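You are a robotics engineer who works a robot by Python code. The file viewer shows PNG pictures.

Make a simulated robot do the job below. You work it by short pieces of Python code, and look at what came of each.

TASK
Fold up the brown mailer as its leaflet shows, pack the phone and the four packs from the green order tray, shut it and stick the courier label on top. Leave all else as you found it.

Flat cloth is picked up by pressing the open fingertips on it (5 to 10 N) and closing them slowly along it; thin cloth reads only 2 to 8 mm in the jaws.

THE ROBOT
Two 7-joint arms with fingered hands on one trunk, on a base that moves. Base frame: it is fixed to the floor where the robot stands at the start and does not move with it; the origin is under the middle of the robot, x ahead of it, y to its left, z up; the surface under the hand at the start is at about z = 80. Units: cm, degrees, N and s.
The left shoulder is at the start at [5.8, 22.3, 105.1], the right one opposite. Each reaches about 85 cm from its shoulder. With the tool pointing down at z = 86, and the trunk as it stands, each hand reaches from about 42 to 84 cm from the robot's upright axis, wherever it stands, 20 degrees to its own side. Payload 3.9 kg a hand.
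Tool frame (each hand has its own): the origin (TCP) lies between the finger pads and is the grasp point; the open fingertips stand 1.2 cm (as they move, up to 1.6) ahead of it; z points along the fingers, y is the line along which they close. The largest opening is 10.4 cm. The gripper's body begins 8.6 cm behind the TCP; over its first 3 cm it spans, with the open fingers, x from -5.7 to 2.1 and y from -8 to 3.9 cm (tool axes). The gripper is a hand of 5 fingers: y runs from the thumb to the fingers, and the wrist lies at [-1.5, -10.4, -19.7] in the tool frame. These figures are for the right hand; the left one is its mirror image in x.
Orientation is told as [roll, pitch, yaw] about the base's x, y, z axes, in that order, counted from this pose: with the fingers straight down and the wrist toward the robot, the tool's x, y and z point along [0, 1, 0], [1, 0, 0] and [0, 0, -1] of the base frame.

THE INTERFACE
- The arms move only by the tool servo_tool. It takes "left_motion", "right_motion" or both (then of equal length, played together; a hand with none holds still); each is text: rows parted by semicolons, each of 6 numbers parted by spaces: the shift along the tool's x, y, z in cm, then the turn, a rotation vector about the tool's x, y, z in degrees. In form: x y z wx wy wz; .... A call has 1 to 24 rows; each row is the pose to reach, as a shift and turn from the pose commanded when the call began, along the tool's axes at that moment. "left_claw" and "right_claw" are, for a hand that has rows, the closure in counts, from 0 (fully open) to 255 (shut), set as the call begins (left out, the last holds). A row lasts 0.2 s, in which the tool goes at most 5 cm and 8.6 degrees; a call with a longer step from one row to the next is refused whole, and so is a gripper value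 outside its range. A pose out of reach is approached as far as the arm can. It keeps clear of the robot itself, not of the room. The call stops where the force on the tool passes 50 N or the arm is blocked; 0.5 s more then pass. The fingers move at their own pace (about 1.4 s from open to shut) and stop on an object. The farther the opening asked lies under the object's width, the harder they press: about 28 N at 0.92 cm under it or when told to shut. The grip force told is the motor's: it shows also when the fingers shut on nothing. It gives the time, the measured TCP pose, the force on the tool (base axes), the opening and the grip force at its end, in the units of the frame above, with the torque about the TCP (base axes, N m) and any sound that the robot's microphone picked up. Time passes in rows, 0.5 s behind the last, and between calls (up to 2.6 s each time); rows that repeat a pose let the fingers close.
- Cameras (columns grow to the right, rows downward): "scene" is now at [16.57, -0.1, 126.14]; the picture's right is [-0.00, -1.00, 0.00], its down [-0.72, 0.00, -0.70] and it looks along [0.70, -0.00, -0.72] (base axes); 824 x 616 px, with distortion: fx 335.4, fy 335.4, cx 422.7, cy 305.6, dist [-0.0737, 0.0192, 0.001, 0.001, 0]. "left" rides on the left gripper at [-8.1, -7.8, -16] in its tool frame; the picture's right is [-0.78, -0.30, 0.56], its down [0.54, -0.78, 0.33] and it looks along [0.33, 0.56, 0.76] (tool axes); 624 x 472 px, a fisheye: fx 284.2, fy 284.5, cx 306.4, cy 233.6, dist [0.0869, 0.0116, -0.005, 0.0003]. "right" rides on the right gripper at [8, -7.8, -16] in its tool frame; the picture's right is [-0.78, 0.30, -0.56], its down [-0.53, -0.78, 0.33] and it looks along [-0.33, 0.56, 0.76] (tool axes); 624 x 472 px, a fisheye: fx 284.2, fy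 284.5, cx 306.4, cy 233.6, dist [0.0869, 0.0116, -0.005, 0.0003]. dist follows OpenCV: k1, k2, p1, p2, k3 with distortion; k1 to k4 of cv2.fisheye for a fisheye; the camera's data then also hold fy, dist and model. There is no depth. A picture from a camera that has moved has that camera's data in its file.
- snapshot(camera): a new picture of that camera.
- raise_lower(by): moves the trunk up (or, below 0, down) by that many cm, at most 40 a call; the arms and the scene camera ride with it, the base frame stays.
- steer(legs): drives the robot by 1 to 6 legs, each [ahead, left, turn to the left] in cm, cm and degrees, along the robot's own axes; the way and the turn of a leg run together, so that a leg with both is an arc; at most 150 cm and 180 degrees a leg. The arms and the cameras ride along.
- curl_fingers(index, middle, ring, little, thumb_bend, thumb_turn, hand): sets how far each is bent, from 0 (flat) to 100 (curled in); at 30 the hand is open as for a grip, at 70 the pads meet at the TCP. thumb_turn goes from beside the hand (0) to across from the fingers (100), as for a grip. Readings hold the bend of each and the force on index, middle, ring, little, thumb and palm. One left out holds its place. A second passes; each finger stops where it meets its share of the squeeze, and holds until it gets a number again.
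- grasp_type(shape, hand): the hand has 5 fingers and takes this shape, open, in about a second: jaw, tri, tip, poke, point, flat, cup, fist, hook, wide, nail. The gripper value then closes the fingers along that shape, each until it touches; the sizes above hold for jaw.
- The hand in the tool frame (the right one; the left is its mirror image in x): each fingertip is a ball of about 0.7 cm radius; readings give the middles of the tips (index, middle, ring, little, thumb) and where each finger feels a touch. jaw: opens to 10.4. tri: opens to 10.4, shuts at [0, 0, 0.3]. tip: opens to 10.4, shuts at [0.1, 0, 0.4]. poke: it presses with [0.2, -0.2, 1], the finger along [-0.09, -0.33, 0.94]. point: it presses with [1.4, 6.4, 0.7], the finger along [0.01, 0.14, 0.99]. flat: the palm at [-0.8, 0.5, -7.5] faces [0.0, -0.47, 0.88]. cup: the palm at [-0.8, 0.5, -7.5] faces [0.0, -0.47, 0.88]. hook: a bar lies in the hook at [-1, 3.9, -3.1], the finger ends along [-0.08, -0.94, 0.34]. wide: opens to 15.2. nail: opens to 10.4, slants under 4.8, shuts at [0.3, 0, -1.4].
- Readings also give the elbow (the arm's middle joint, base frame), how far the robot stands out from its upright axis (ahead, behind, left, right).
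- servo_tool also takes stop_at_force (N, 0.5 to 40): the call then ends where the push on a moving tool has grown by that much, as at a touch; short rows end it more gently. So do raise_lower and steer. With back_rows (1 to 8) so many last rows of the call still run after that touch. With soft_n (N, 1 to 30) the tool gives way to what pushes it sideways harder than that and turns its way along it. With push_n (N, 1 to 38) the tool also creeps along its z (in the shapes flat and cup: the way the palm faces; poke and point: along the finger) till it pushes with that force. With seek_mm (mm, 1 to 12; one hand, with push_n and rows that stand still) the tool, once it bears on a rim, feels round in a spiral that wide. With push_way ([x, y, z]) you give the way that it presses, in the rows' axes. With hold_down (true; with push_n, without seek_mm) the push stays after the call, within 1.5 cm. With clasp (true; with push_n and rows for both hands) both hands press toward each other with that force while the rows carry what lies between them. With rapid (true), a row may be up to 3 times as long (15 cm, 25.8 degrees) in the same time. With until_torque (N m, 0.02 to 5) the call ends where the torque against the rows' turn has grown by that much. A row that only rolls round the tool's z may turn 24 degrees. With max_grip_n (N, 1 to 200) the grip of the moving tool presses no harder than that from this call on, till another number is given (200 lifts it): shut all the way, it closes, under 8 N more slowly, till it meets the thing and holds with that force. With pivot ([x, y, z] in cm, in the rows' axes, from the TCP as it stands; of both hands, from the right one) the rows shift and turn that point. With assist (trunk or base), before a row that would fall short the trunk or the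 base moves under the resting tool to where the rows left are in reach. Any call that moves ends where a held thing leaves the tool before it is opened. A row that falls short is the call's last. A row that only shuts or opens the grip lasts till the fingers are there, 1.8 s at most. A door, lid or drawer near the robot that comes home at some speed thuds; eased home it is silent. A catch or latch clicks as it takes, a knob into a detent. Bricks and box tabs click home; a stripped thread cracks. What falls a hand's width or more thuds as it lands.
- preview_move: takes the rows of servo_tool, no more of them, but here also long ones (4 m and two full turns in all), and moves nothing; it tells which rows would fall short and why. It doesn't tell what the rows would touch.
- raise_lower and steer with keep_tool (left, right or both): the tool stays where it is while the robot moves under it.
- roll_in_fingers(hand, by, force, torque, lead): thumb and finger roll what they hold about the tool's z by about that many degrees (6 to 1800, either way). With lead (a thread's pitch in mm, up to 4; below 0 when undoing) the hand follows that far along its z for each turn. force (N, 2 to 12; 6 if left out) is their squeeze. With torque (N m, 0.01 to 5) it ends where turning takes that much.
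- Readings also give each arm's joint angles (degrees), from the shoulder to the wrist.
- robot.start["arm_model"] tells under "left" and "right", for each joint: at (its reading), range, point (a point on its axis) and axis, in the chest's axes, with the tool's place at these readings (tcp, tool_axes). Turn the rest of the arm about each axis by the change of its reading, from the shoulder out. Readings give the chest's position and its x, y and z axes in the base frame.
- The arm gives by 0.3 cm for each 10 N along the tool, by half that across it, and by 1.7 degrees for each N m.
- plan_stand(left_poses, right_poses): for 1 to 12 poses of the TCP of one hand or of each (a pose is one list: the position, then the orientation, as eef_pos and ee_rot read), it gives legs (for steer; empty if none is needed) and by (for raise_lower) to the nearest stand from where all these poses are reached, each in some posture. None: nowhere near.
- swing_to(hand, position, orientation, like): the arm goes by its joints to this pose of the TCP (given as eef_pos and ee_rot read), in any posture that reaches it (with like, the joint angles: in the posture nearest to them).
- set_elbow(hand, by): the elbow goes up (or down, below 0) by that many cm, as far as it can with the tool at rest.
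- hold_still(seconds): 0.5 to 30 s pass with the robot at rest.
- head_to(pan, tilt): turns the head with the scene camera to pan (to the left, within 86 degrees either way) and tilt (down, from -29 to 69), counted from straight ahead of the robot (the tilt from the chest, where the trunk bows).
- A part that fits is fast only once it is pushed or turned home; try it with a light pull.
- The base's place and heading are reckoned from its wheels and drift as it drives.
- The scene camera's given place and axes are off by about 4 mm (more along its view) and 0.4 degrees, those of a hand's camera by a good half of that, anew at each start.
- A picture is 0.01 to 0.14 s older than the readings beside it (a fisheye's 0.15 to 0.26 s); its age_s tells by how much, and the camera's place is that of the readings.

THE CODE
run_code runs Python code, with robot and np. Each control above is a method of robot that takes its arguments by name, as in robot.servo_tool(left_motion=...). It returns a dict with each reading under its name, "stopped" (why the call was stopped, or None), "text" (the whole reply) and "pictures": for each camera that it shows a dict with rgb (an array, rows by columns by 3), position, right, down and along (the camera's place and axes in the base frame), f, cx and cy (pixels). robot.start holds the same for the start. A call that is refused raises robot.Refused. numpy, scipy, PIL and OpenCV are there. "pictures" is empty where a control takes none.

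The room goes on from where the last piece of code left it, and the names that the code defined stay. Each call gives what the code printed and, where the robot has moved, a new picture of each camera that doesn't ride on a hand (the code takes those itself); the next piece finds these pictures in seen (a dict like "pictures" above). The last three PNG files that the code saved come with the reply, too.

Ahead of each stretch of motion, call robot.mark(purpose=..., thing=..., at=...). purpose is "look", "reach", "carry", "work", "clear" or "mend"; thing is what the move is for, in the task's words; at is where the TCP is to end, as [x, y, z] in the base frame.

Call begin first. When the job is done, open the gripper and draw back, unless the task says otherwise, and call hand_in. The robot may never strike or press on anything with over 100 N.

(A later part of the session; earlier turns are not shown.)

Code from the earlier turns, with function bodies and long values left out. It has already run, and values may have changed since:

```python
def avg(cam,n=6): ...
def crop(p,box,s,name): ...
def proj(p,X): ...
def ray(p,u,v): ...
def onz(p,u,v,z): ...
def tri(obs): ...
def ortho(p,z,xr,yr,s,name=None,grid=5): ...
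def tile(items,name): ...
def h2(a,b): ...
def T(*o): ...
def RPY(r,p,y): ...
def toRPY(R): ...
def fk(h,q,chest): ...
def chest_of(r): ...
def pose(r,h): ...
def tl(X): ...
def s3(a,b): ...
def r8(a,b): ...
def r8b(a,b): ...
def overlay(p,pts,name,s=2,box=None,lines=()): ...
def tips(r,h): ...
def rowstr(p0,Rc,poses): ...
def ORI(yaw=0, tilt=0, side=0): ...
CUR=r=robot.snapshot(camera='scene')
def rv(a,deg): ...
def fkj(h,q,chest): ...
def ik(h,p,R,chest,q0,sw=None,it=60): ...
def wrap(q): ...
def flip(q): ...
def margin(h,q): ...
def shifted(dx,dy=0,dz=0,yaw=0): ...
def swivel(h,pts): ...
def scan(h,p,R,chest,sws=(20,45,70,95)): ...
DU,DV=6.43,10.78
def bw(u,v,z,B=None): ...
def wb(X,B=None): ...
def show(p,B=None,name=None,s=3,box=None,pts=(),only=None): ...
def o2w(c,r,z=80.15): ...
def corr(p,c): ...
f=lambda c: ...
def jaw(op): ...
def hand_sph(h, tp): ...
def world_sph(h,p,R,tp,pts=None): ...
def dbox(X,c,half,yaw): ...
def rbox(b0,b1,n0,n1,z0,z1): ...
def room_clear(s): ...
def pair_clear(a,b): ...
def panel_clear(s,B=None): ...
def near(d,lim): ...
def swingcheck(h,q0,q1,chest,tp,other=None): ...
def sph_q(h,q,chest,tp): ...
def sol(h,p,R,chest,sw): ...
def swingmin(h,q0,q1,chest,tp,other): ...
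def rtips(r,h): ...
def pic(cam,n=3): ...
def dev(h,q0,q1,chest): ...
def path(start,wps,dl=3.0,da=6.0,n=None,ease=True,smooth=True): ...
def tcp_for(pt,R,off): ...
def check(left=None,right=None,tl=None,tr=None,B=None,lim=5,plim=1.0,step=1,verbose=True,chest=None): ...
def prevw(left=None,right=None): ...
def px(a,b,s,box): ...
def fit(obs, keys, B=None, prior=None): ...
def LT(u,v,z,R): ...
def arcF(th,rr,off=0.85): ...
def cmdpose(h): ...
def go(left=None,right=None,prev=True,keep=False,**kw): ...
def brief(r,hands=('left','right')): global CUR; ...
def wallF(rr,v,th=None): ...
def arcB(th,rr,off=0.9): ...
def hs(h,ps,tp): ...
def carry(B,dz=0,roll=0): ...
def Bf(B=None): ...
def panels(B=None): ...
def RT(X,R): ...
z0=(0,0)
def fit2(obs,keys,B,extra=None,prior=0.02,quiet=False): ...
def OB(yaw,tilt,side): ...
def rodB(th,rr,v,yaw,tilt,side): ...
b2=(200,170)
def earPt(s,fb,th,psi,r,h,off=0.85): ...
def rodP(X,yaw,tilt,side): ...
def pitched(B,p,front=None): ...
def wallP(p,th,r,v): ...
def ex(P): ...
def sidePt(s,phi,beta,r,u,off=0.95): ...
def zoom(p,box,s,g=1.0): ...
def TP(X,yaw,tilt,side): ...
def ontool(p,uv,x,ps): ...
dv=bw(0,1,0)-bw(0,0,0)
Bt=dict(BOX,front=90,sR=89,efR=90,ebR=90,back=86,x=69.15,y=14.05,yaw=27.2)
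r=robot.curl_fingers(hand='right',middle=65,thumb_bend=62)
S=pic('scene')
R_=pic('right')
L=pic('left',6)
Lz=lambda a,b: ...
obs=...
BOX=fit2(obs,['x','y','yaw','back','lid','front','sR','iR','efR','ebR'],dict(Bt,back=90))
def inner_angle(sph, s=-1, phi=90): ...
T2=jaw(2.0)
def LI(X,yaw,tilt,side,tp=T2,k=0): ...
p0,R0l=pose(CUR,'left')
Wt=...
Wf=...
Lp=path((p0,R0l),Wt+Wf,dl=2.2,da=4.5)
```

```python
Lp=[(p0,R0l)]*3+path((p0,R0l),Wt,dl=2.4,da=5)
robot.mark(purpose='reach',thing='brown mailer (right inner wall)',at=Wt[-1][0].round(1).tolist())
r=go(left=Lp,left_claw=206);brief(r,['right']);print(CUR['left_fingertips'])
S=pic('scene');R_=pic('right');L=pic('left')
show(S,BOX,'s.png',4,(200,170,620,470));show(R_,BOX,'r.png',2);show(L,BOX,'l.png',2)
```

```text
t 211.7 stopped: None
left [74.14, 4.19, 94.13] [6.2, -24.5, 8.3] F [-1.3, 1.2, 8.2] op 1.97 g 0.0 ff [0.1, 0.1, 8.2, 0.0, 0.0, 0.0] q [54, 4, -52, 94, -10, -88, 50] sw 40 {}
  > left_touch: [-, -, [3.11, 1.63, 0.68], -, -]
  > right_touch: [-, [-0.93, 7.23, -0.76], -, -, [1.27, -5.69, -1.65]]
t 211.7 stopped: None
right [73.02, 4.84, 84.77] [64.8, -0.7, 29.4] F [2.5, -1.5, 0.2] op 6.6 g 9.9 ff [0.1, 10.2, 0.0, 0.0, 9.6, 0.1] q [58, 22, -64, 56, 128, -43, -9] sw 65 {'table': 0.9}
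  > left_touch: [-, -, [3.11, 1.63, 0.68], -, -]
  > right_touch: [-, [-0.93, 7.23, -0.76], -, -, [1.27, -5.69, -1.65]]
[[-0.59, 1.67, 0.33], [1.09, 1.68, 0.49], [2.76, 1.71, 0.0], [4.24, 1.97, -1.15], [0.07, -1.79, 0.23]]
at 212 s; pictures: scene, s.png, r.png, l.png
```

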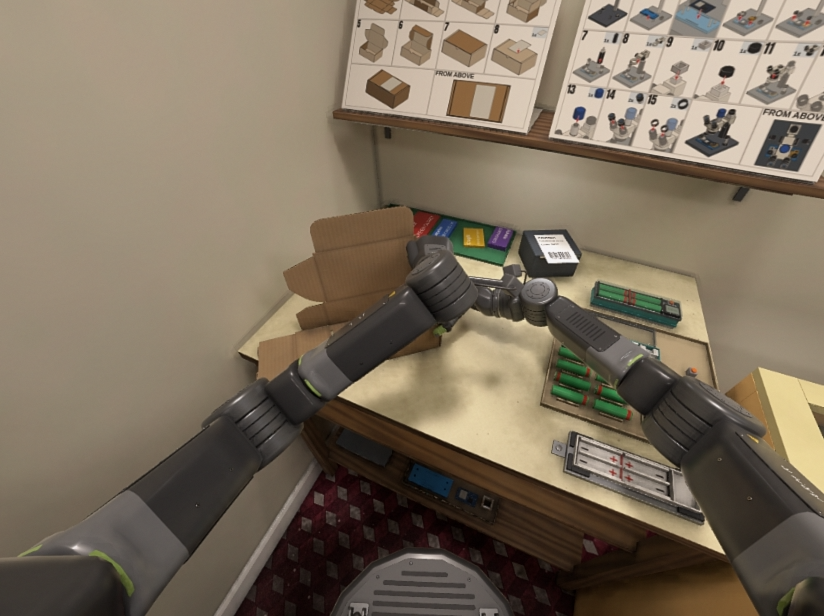

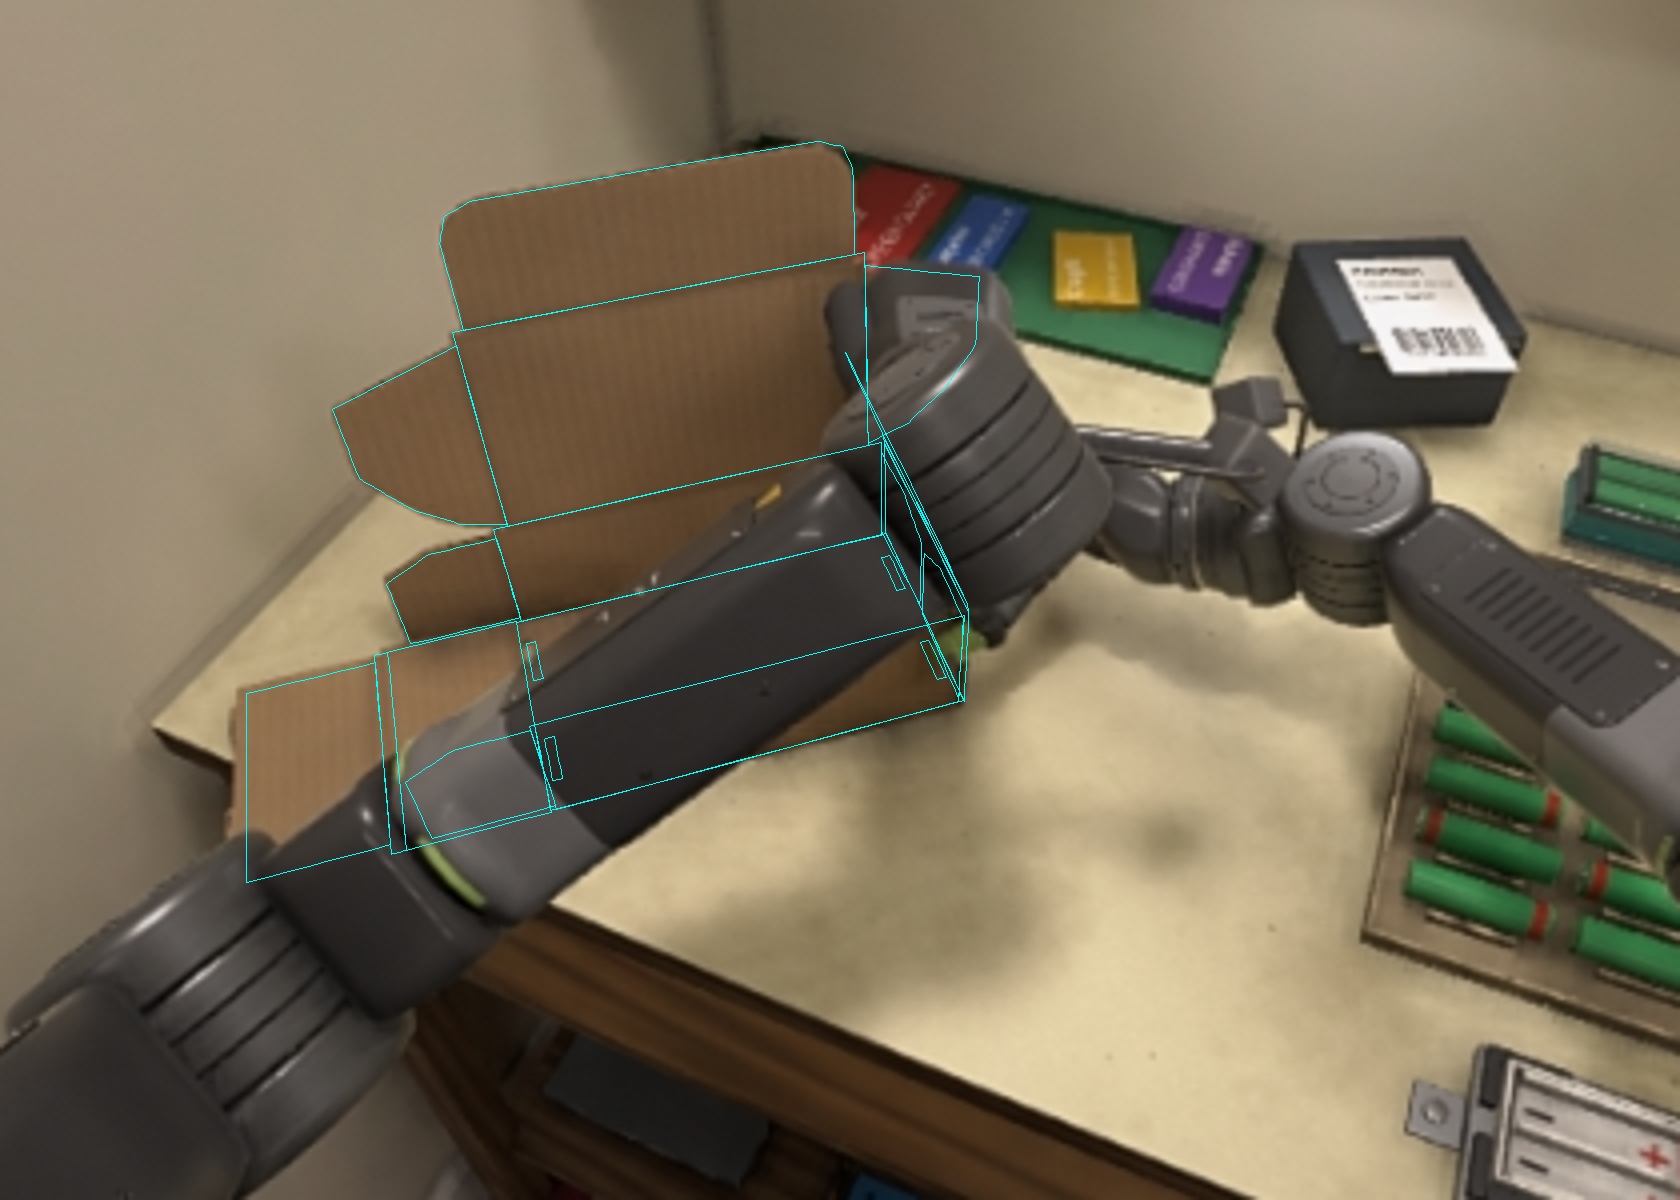

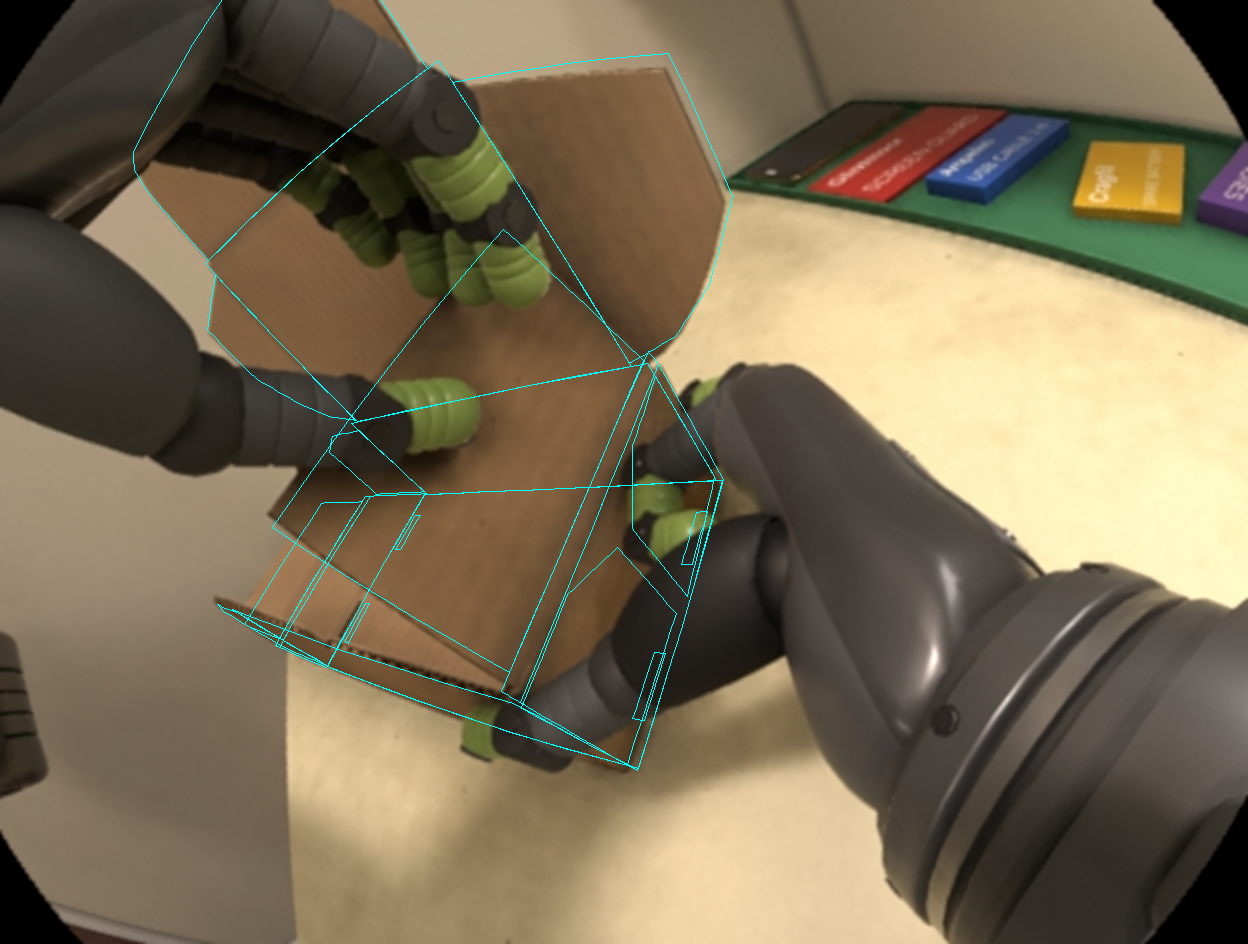

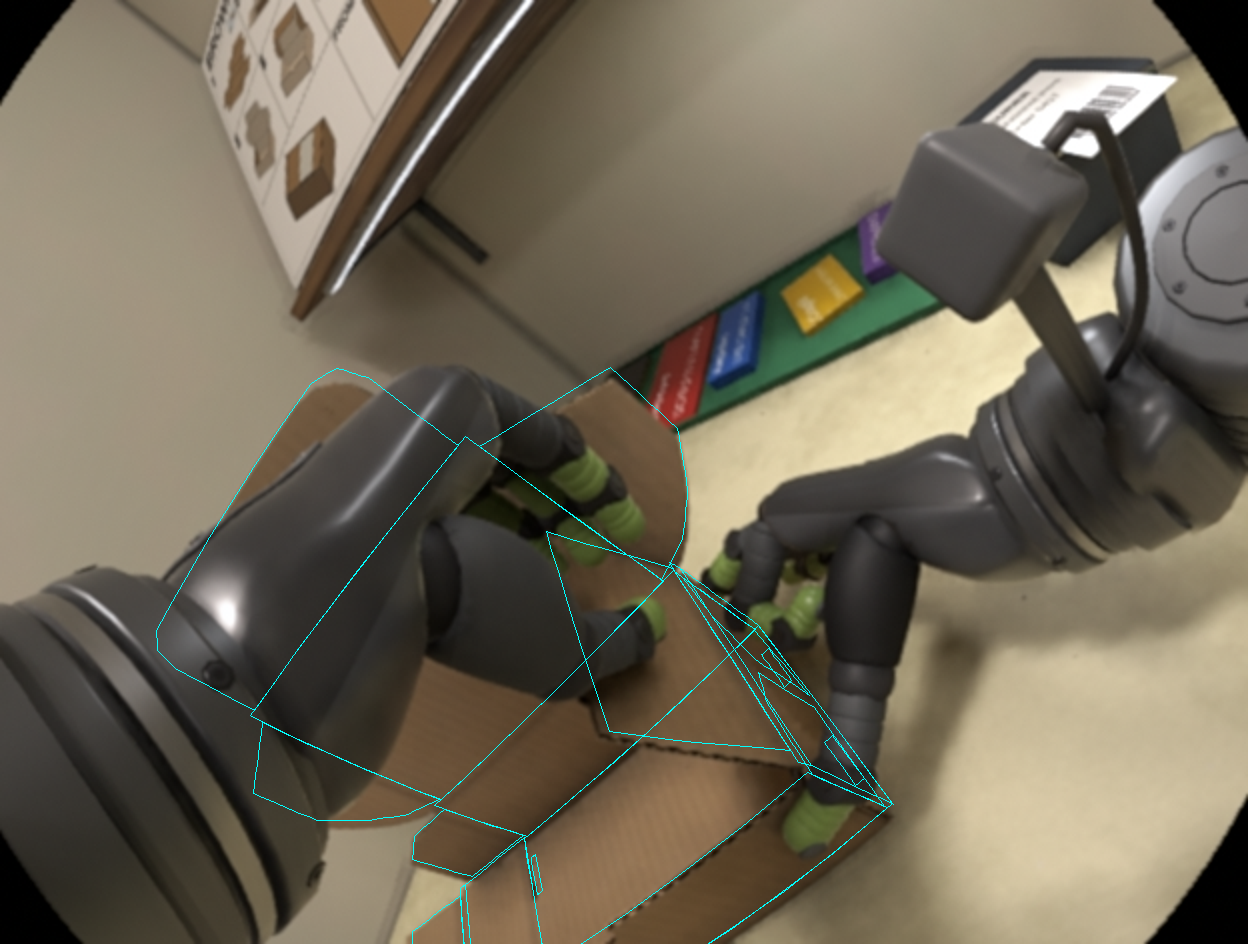

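```python
BOX.update(x=69.25,y=14.12,yaw=27.5)
T2=rtips(CUR,'left')
Wf=[LI((-2,-9.3,12.9),-20,24,5,k=4),LI((-2,-7.6,11.4),-20,21,4,k=4),LI((-2,-6.3,9.7),-20,18,2,k=4),LI((-2,-5.5,8.0),-20,15,0,k=4),LI((0.7,-6.3,6.6),-20,10,-5)]
Lp=path(cmdpose('left'),Wf,dl=1.2,da=3.5)
robot.mark(purpose='work',thing='brown mailer (fold the right inner wall over)',at=Wf[-1][0].round(1).tolist())
r=go(left=Lp);brief(r,['right'])
R_=pic('right');L=pic('left');Bt=dict(BOX,iR=108)
show(R_,Bt,'r.png',2);show(L,Bt,'l.png',2)
```

```text
t 214.4 stopped: None
left [70.88, 9.24, 86.7] [-4.8, -10.1, 7.6] F [0.8, 1.0, 2.7] op 2.07 g 0.0 ff [3.1, 0.0, 0.0, 0.0, 0.0, 0.1] q [44, 14, -43, 99, 8, -82, 46] sw 36 {}
  > left_touch: [[-1.03, 1.84, 1.2], -, -, -, -]
  > right_touch: [-, [-0.93, 7.36, -0.88], -, -, [1.35, -5.74, -1.59]]
t 214.4 stopped: None
right [72.94, 5.07, 84.84] [64.9, -0.5, 29.5] F [-0.9, 0.2, 1.5] op 6.61 g 9.9 ff [0.1, 9.0, 0.1, 0.0, 9.4, 0.0] q [58, 22, -64, 56, 128, -43, -9] sw 65 {'table': 0.9}
  > left_touch: [[-1.03, 1.84, 1.2], -, -, -, -]
  > right_touch: [-, [-0.93, 7.36, -0.88], -, -, [1.35, -5.74, -1.59]]
at 214 s; pictures: scene, r.png, l.png
```

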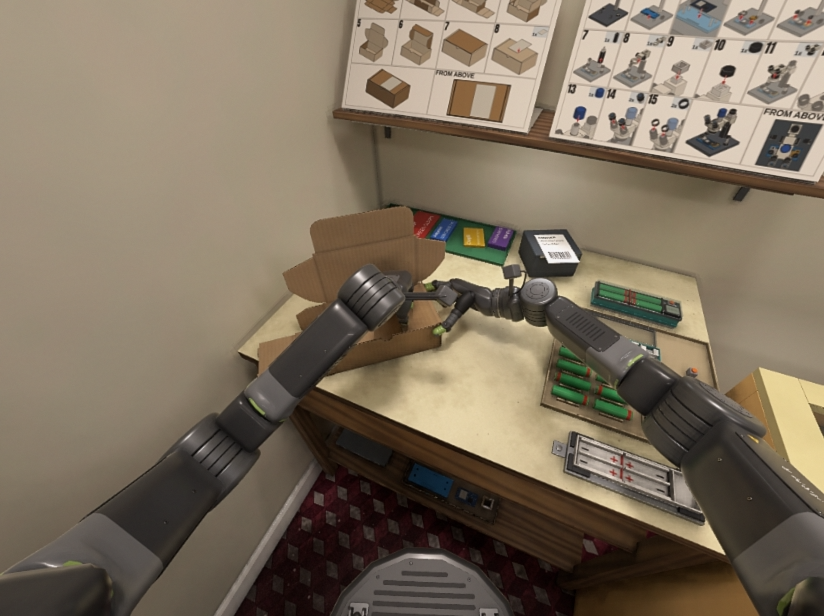

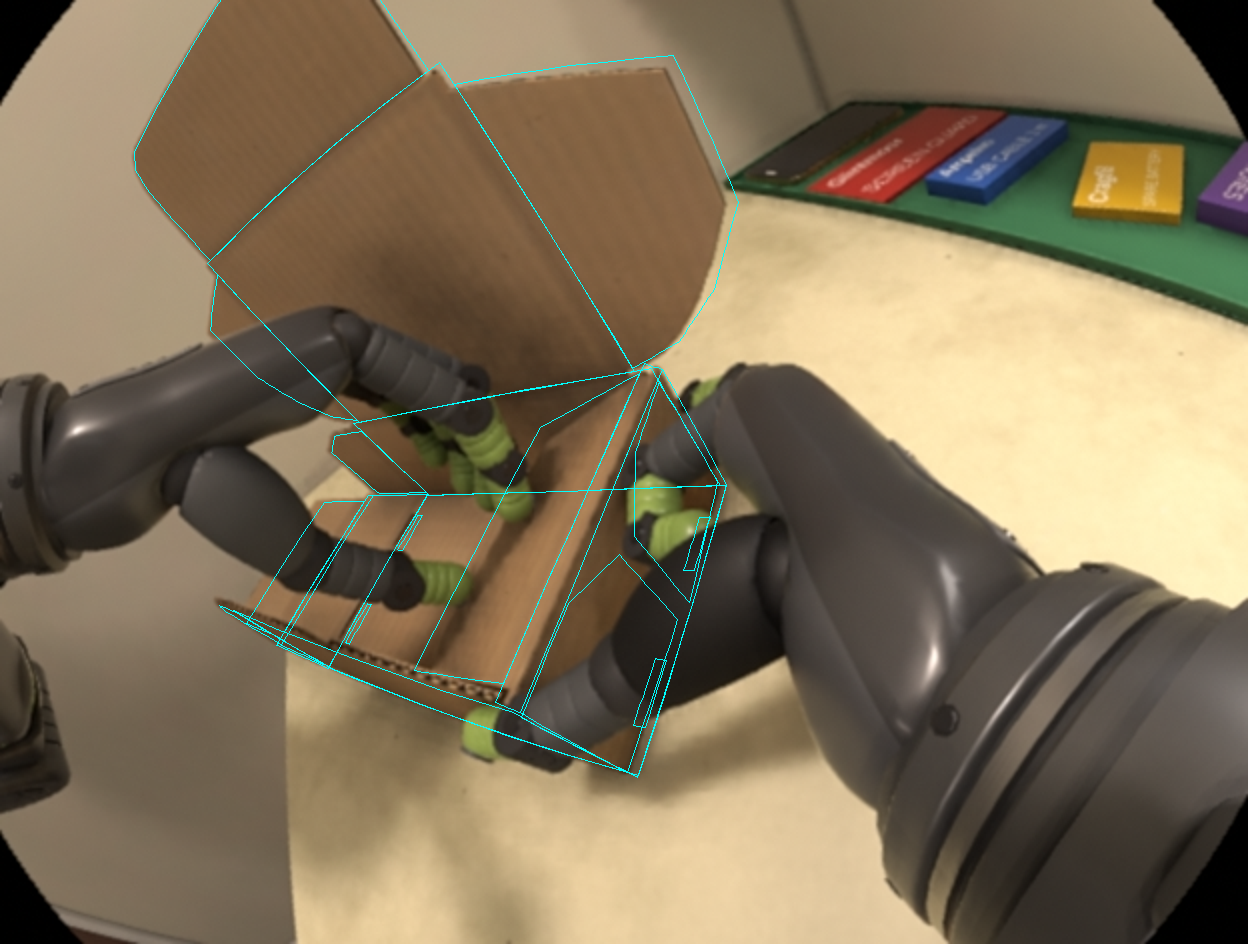

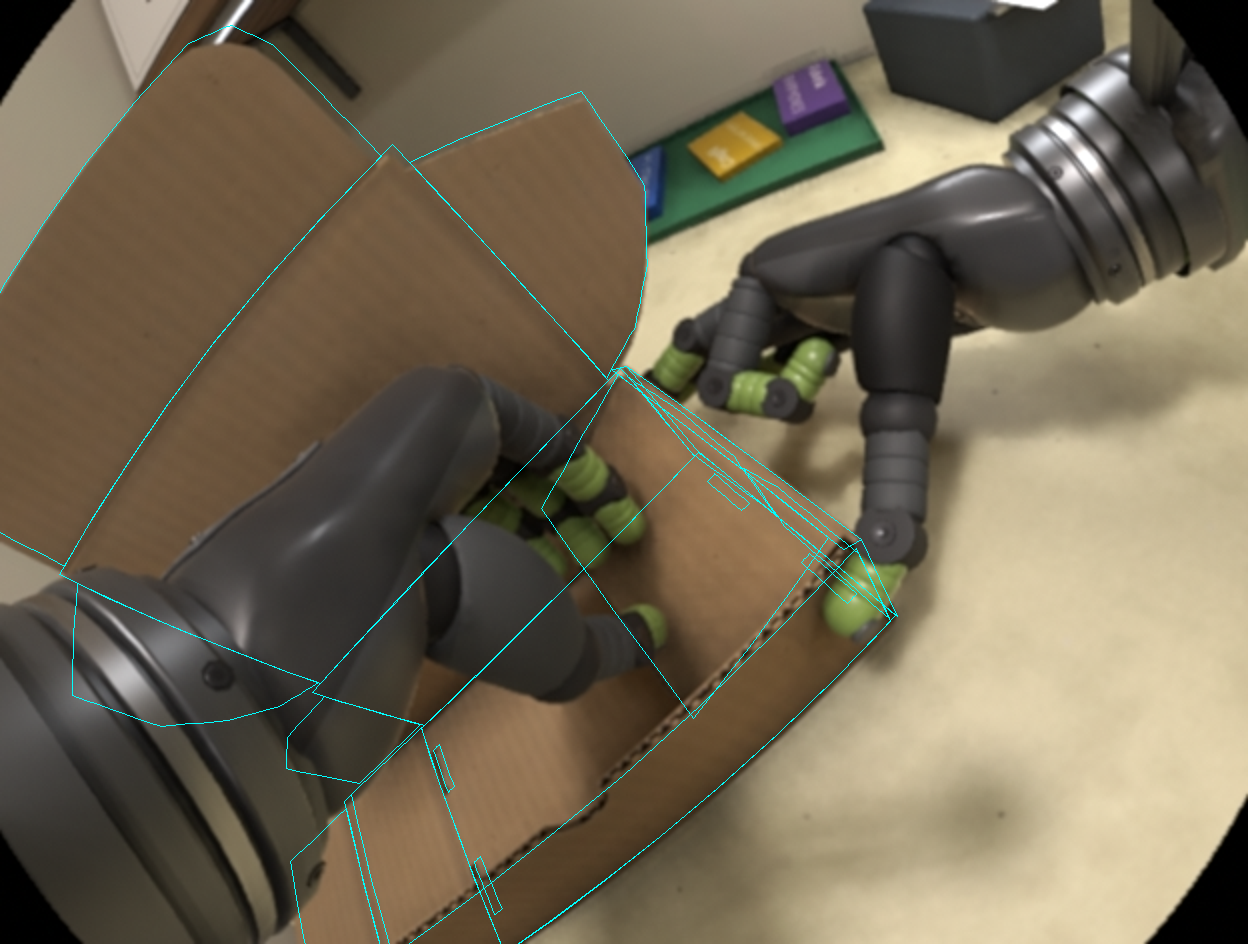

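```python
Wf=[LI((0.7,-6.4,5.0),-20,8,-9),LI((0.7,-7.4,3.4),-20,6,-13),LI((0.7,-8.5,2.6),-20,5,-16),LI((0.7,-9.35,2.3),-20,5,-18)]
check(left=Wf,tl=T2,B=dict(BOX,iR=180),lim=2,plim=0.6)
Lp=path(cmdpose('left'),Wf,dl=0.8,da=3)
robot.mark(purpose='work',thing='brown mailer (press the right inner wall home)',at=Wf[-1][0].round(1).tolist())
r=go(left=Lp,stop_at_force=12);brief(r,['right']);print([wb(t).round(1) for t in tips(CUR,'left')])
R_=pic('right');L=pic('left');Bt=dict(BOX,iR=178)
show(R_,Bt,'r.png',2);zoom(L,(250,130,500,380),5,0.6).save('l.png')
```

```text
0  l:[71.   9.2 85. ] {}{} pair 5.2
1  l:[71.5  8.3 83.5] {}{} pair 4.0
2  l:[72.   7.4 82.7] {'table': 1.3}{} pair 3.2
3  l:[72.4  6.6 82.3] {'table': 0.9}{'ebR': (0.5, 1), 'pR': (0.4, 4), 'iR': (-0.1, 1)} pair 2.6
t 217.4 stopped: stopped in row 9 (left hand): the force on the tool changed by as much as was asked; the commanded pose now lies on the row's line, as far along as the tool got
left [72.34, 7.47, 82.85] [-16.7, -4.9, 8.0] F [-4.1, 5.0, 2.8] op 1.76 g 0.0 ff [6.2, 0.0, 0.0, 0.1, 0.1, 0.0] q [41, 12, -38, 91, 17, -71, 46] sw 32 {'table': 1.5}
  > left_touch: [[-0.95, 1.51, 1.1], -, -, -, -]
  > right_touch: [-, [-1.09, 7.26, -0.94], -, -, [1.26, -5.88, -1.79]]
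t 217.4 stopped: stopped in row 9 (left hand): the force on the tool changed by as much as was asked; the commanded pose now lies on the row's line, as far along as the tool got
right [73.18, 4.57, 84.88] [64.9, -1.0, 29.2] F [2.6, -2.9, -0.7] op 6.65 g 9.1 ff [0.0, 9.3, 0.1, 0.1, 9.1, 0.0] q [58, 23, -63, 55, 129, -44, -10] sw 65 {'table': 1.0}
  > left_touch: [[-0.95, 1.51, 1.1], -, -, -, -]
  > right_touch: [-, [-1.09, 7.26, -0.94], -, -, [1.26, -5.88, -1.79]]
[array([ 1. , -8.5,  2.8]), array([ 1.6, -7.1,  2.2]), array([ 2.2, -5.4,  2.2]), array([ 3. , -3.8,  2.9]), array([-2. , -6.9,  2.4])]
at 217 s; pictures: scene, r.png, l.png
```

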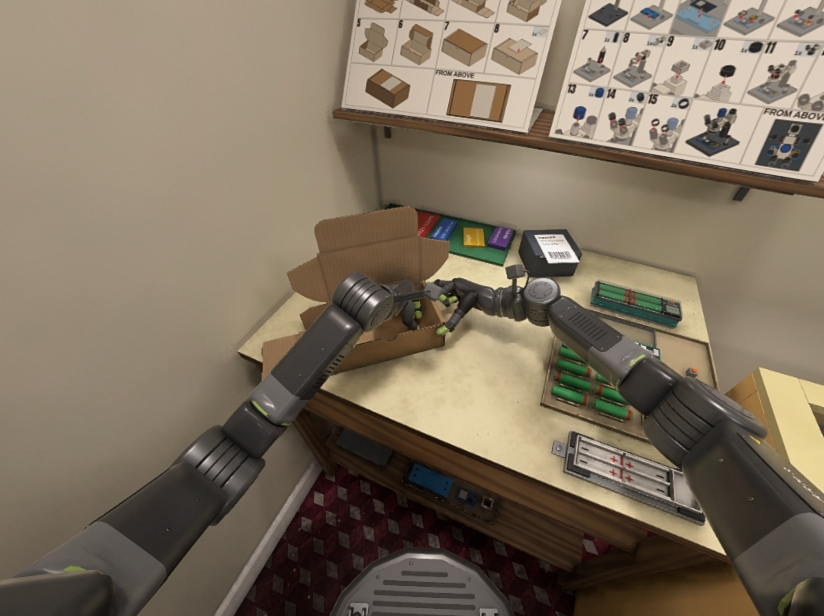

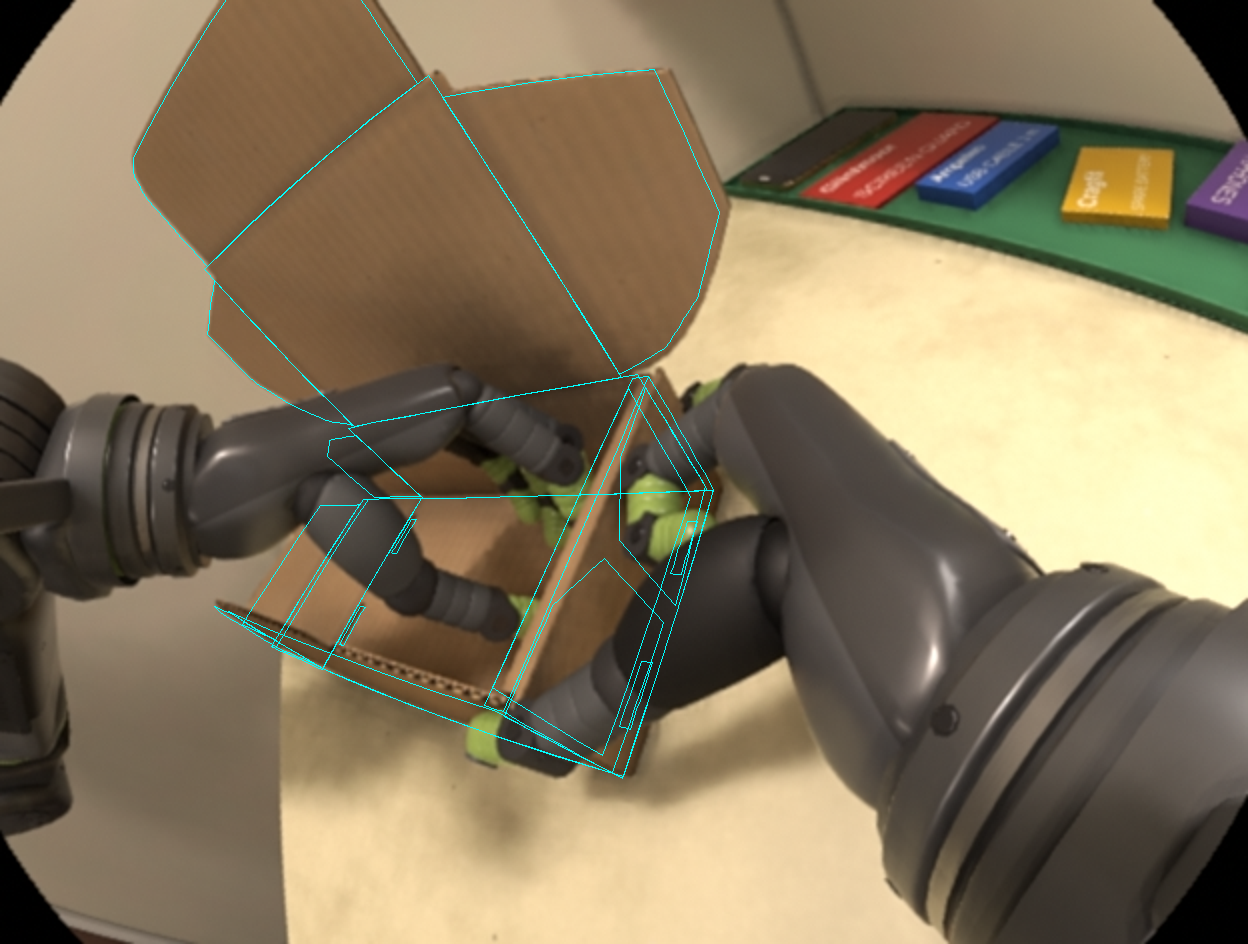

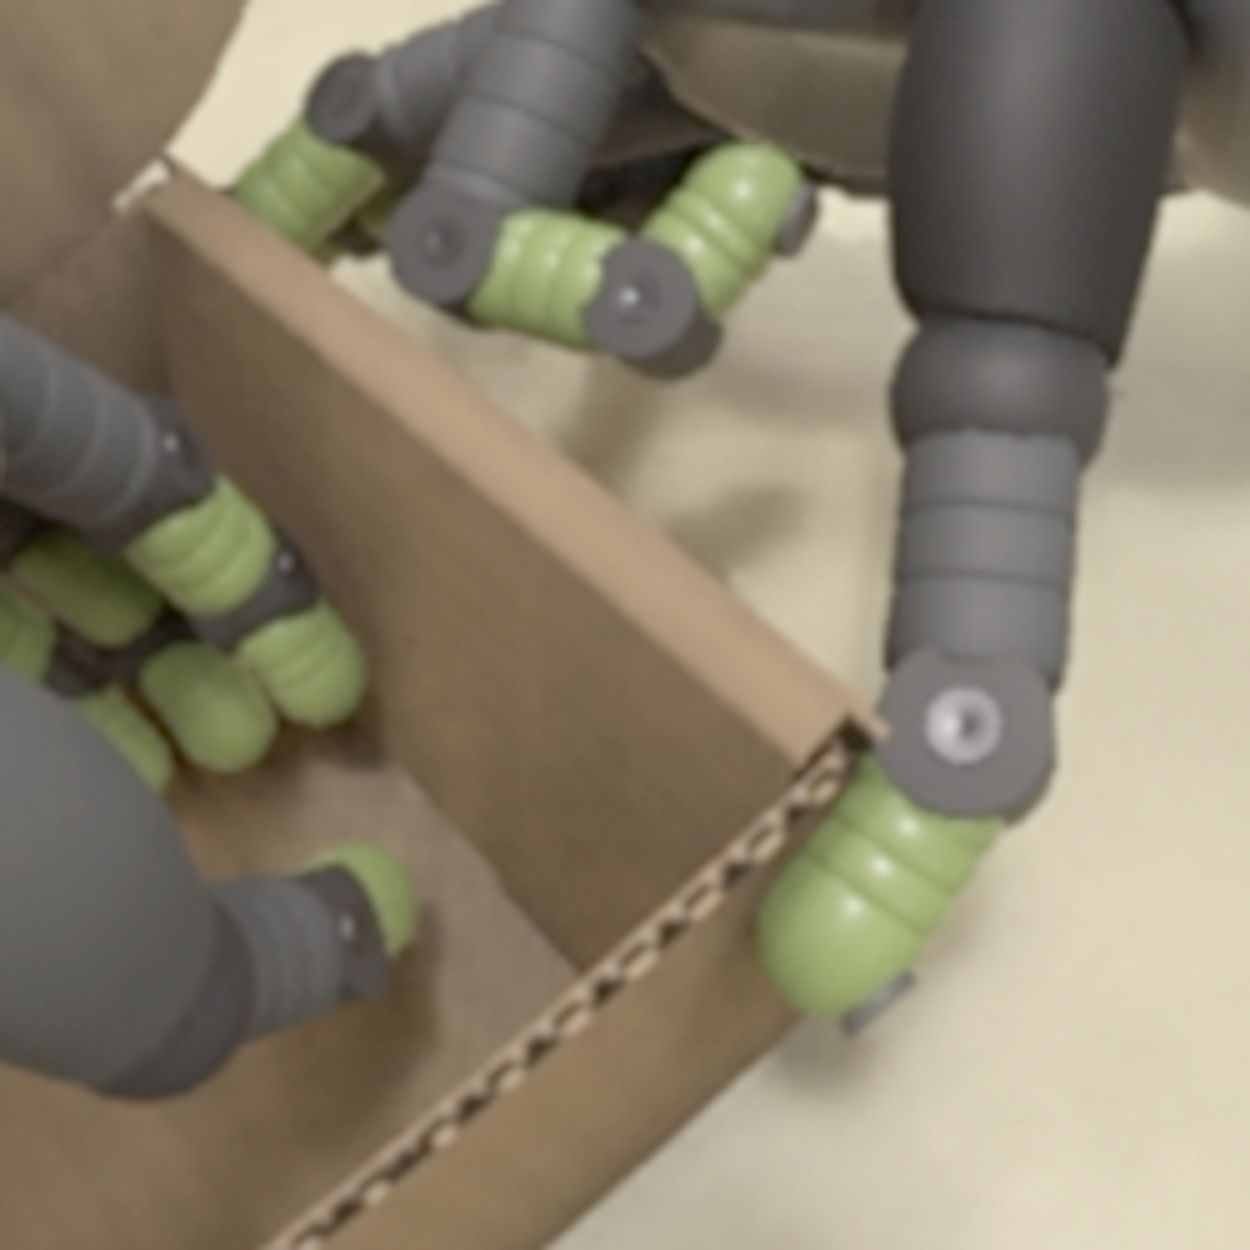

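```python
S=pic('scene','s_now');L_=pic('left','l_now');R_=pic('right','r_now')
B=dict(BOX);B['iR']=166
zoom(S,(200,170,620,470),3).save('s.png')
zoom(L_,(0,0,624,472),2).save('l.png')
zoom(R_,(0,0,624,472),2).save('r.png')
```

```text
Traceback (most recent call last):
  File "code119", line 1, in <module>
    S=pic('scene','s_now');L_=pic('left','l_now');R_=pic('right','r_now')
  File "code16", line 3, in pic
    p=avg(cam,n)
  File "code3", line 3, in avg
    ps=[robot.snapshot(camera=cam)['pictures'][cam] for i in range(n)]
                                                             ~~~~~^^^
TypeError: 'str' object cannot be interpreted as an integer
at 217 s; pictures: none, as the robot has not moved
```

```python
S=pic('scene',3);L_=pic('left',3);R_=pic('right',3)
zoom(S,(200,170,620,470),3).save('s.png')
zoom(L_,(0,0,624,472),2).save('l.png')
zoom(R_,(0,0,624,472),2).save('r.png')
```

```text
at 217 s; pictures: s.png, l.png, r.png
```

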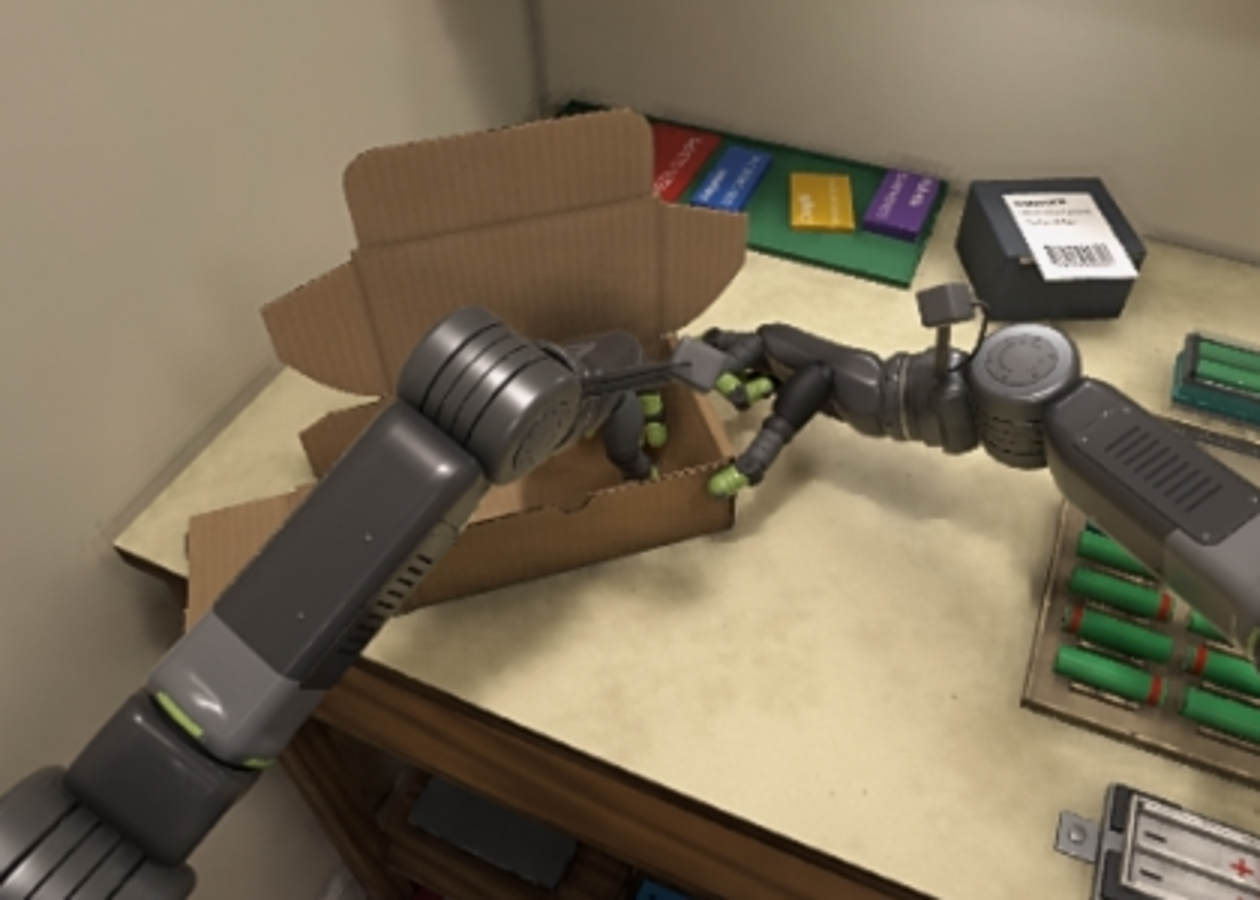

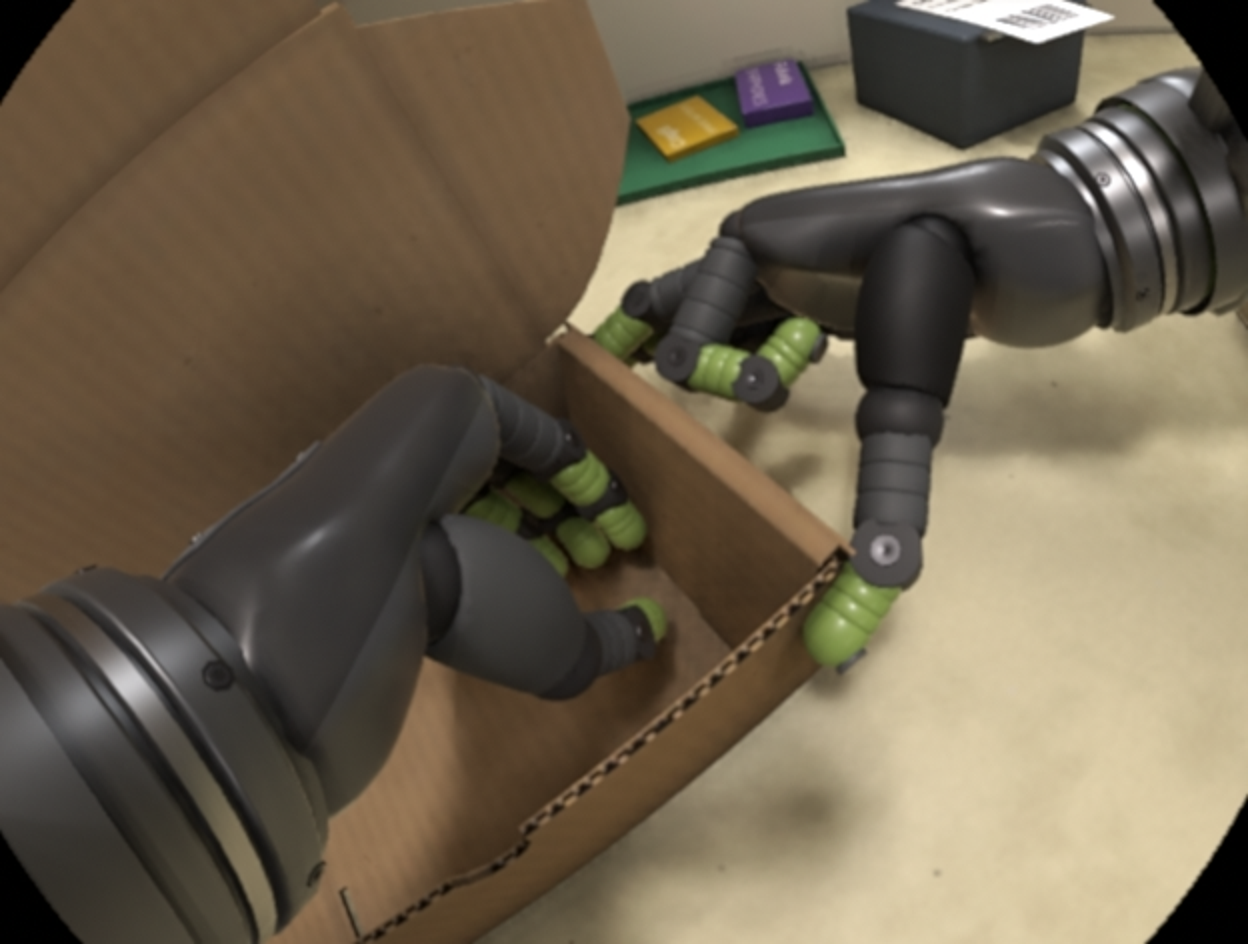

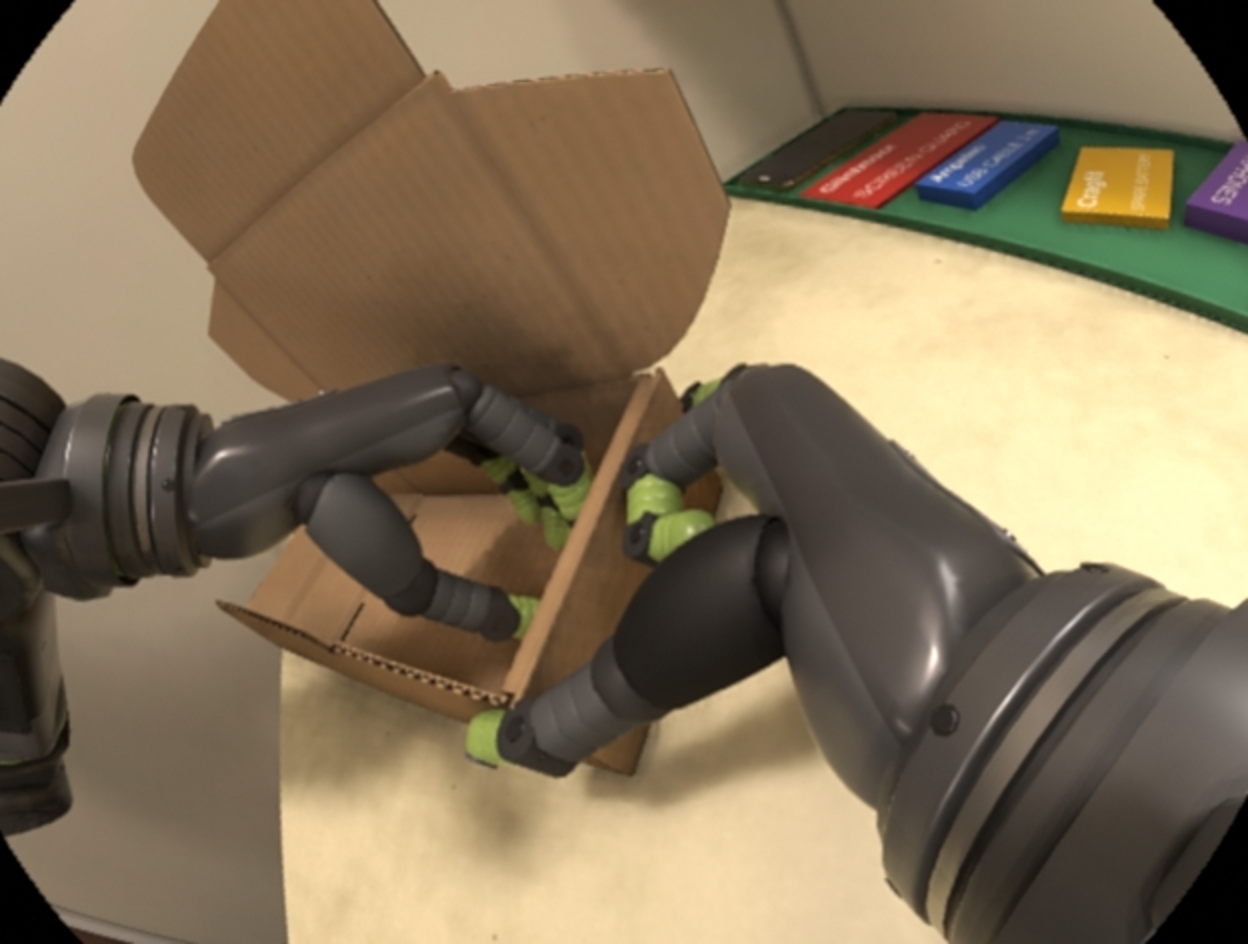

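```python
L_=pic('left',6)
zoom(L_,(260,140,460,380),5,0.55).save('l.png')
B=dict(BOX);o=bw(0,-0.5,0);B['x'],B['y']=o[0],o[1];B['iR']=168
show(L_,B,'l2.png',4,(200,120,500,420),only=['sR','iR','base','front','back'])
print(panels(B).keys())
print(wb(tips(CUR,'left')[0],B), cmdpose('left')[0],cmdpose('right')[0])
```

```text
dict_keys(['base', 'front', 'back', 'lid', 'flap', 'wingL', 'efL', 'ebL', 'sL', 'pL', 'iL', 'slotL1', 'slotL-1', 'wingR', 'efR', 'ebR', 'sR', 'pR', 'iR', 'slotR1', 'slotR-1'])
[ 0.96041571 -7.98646872  2.75773779] [72.4548  7.33   82.7044] [73.1072  4.6512 84.9164]
at 217 s; pictures: l.png, l2.png
```

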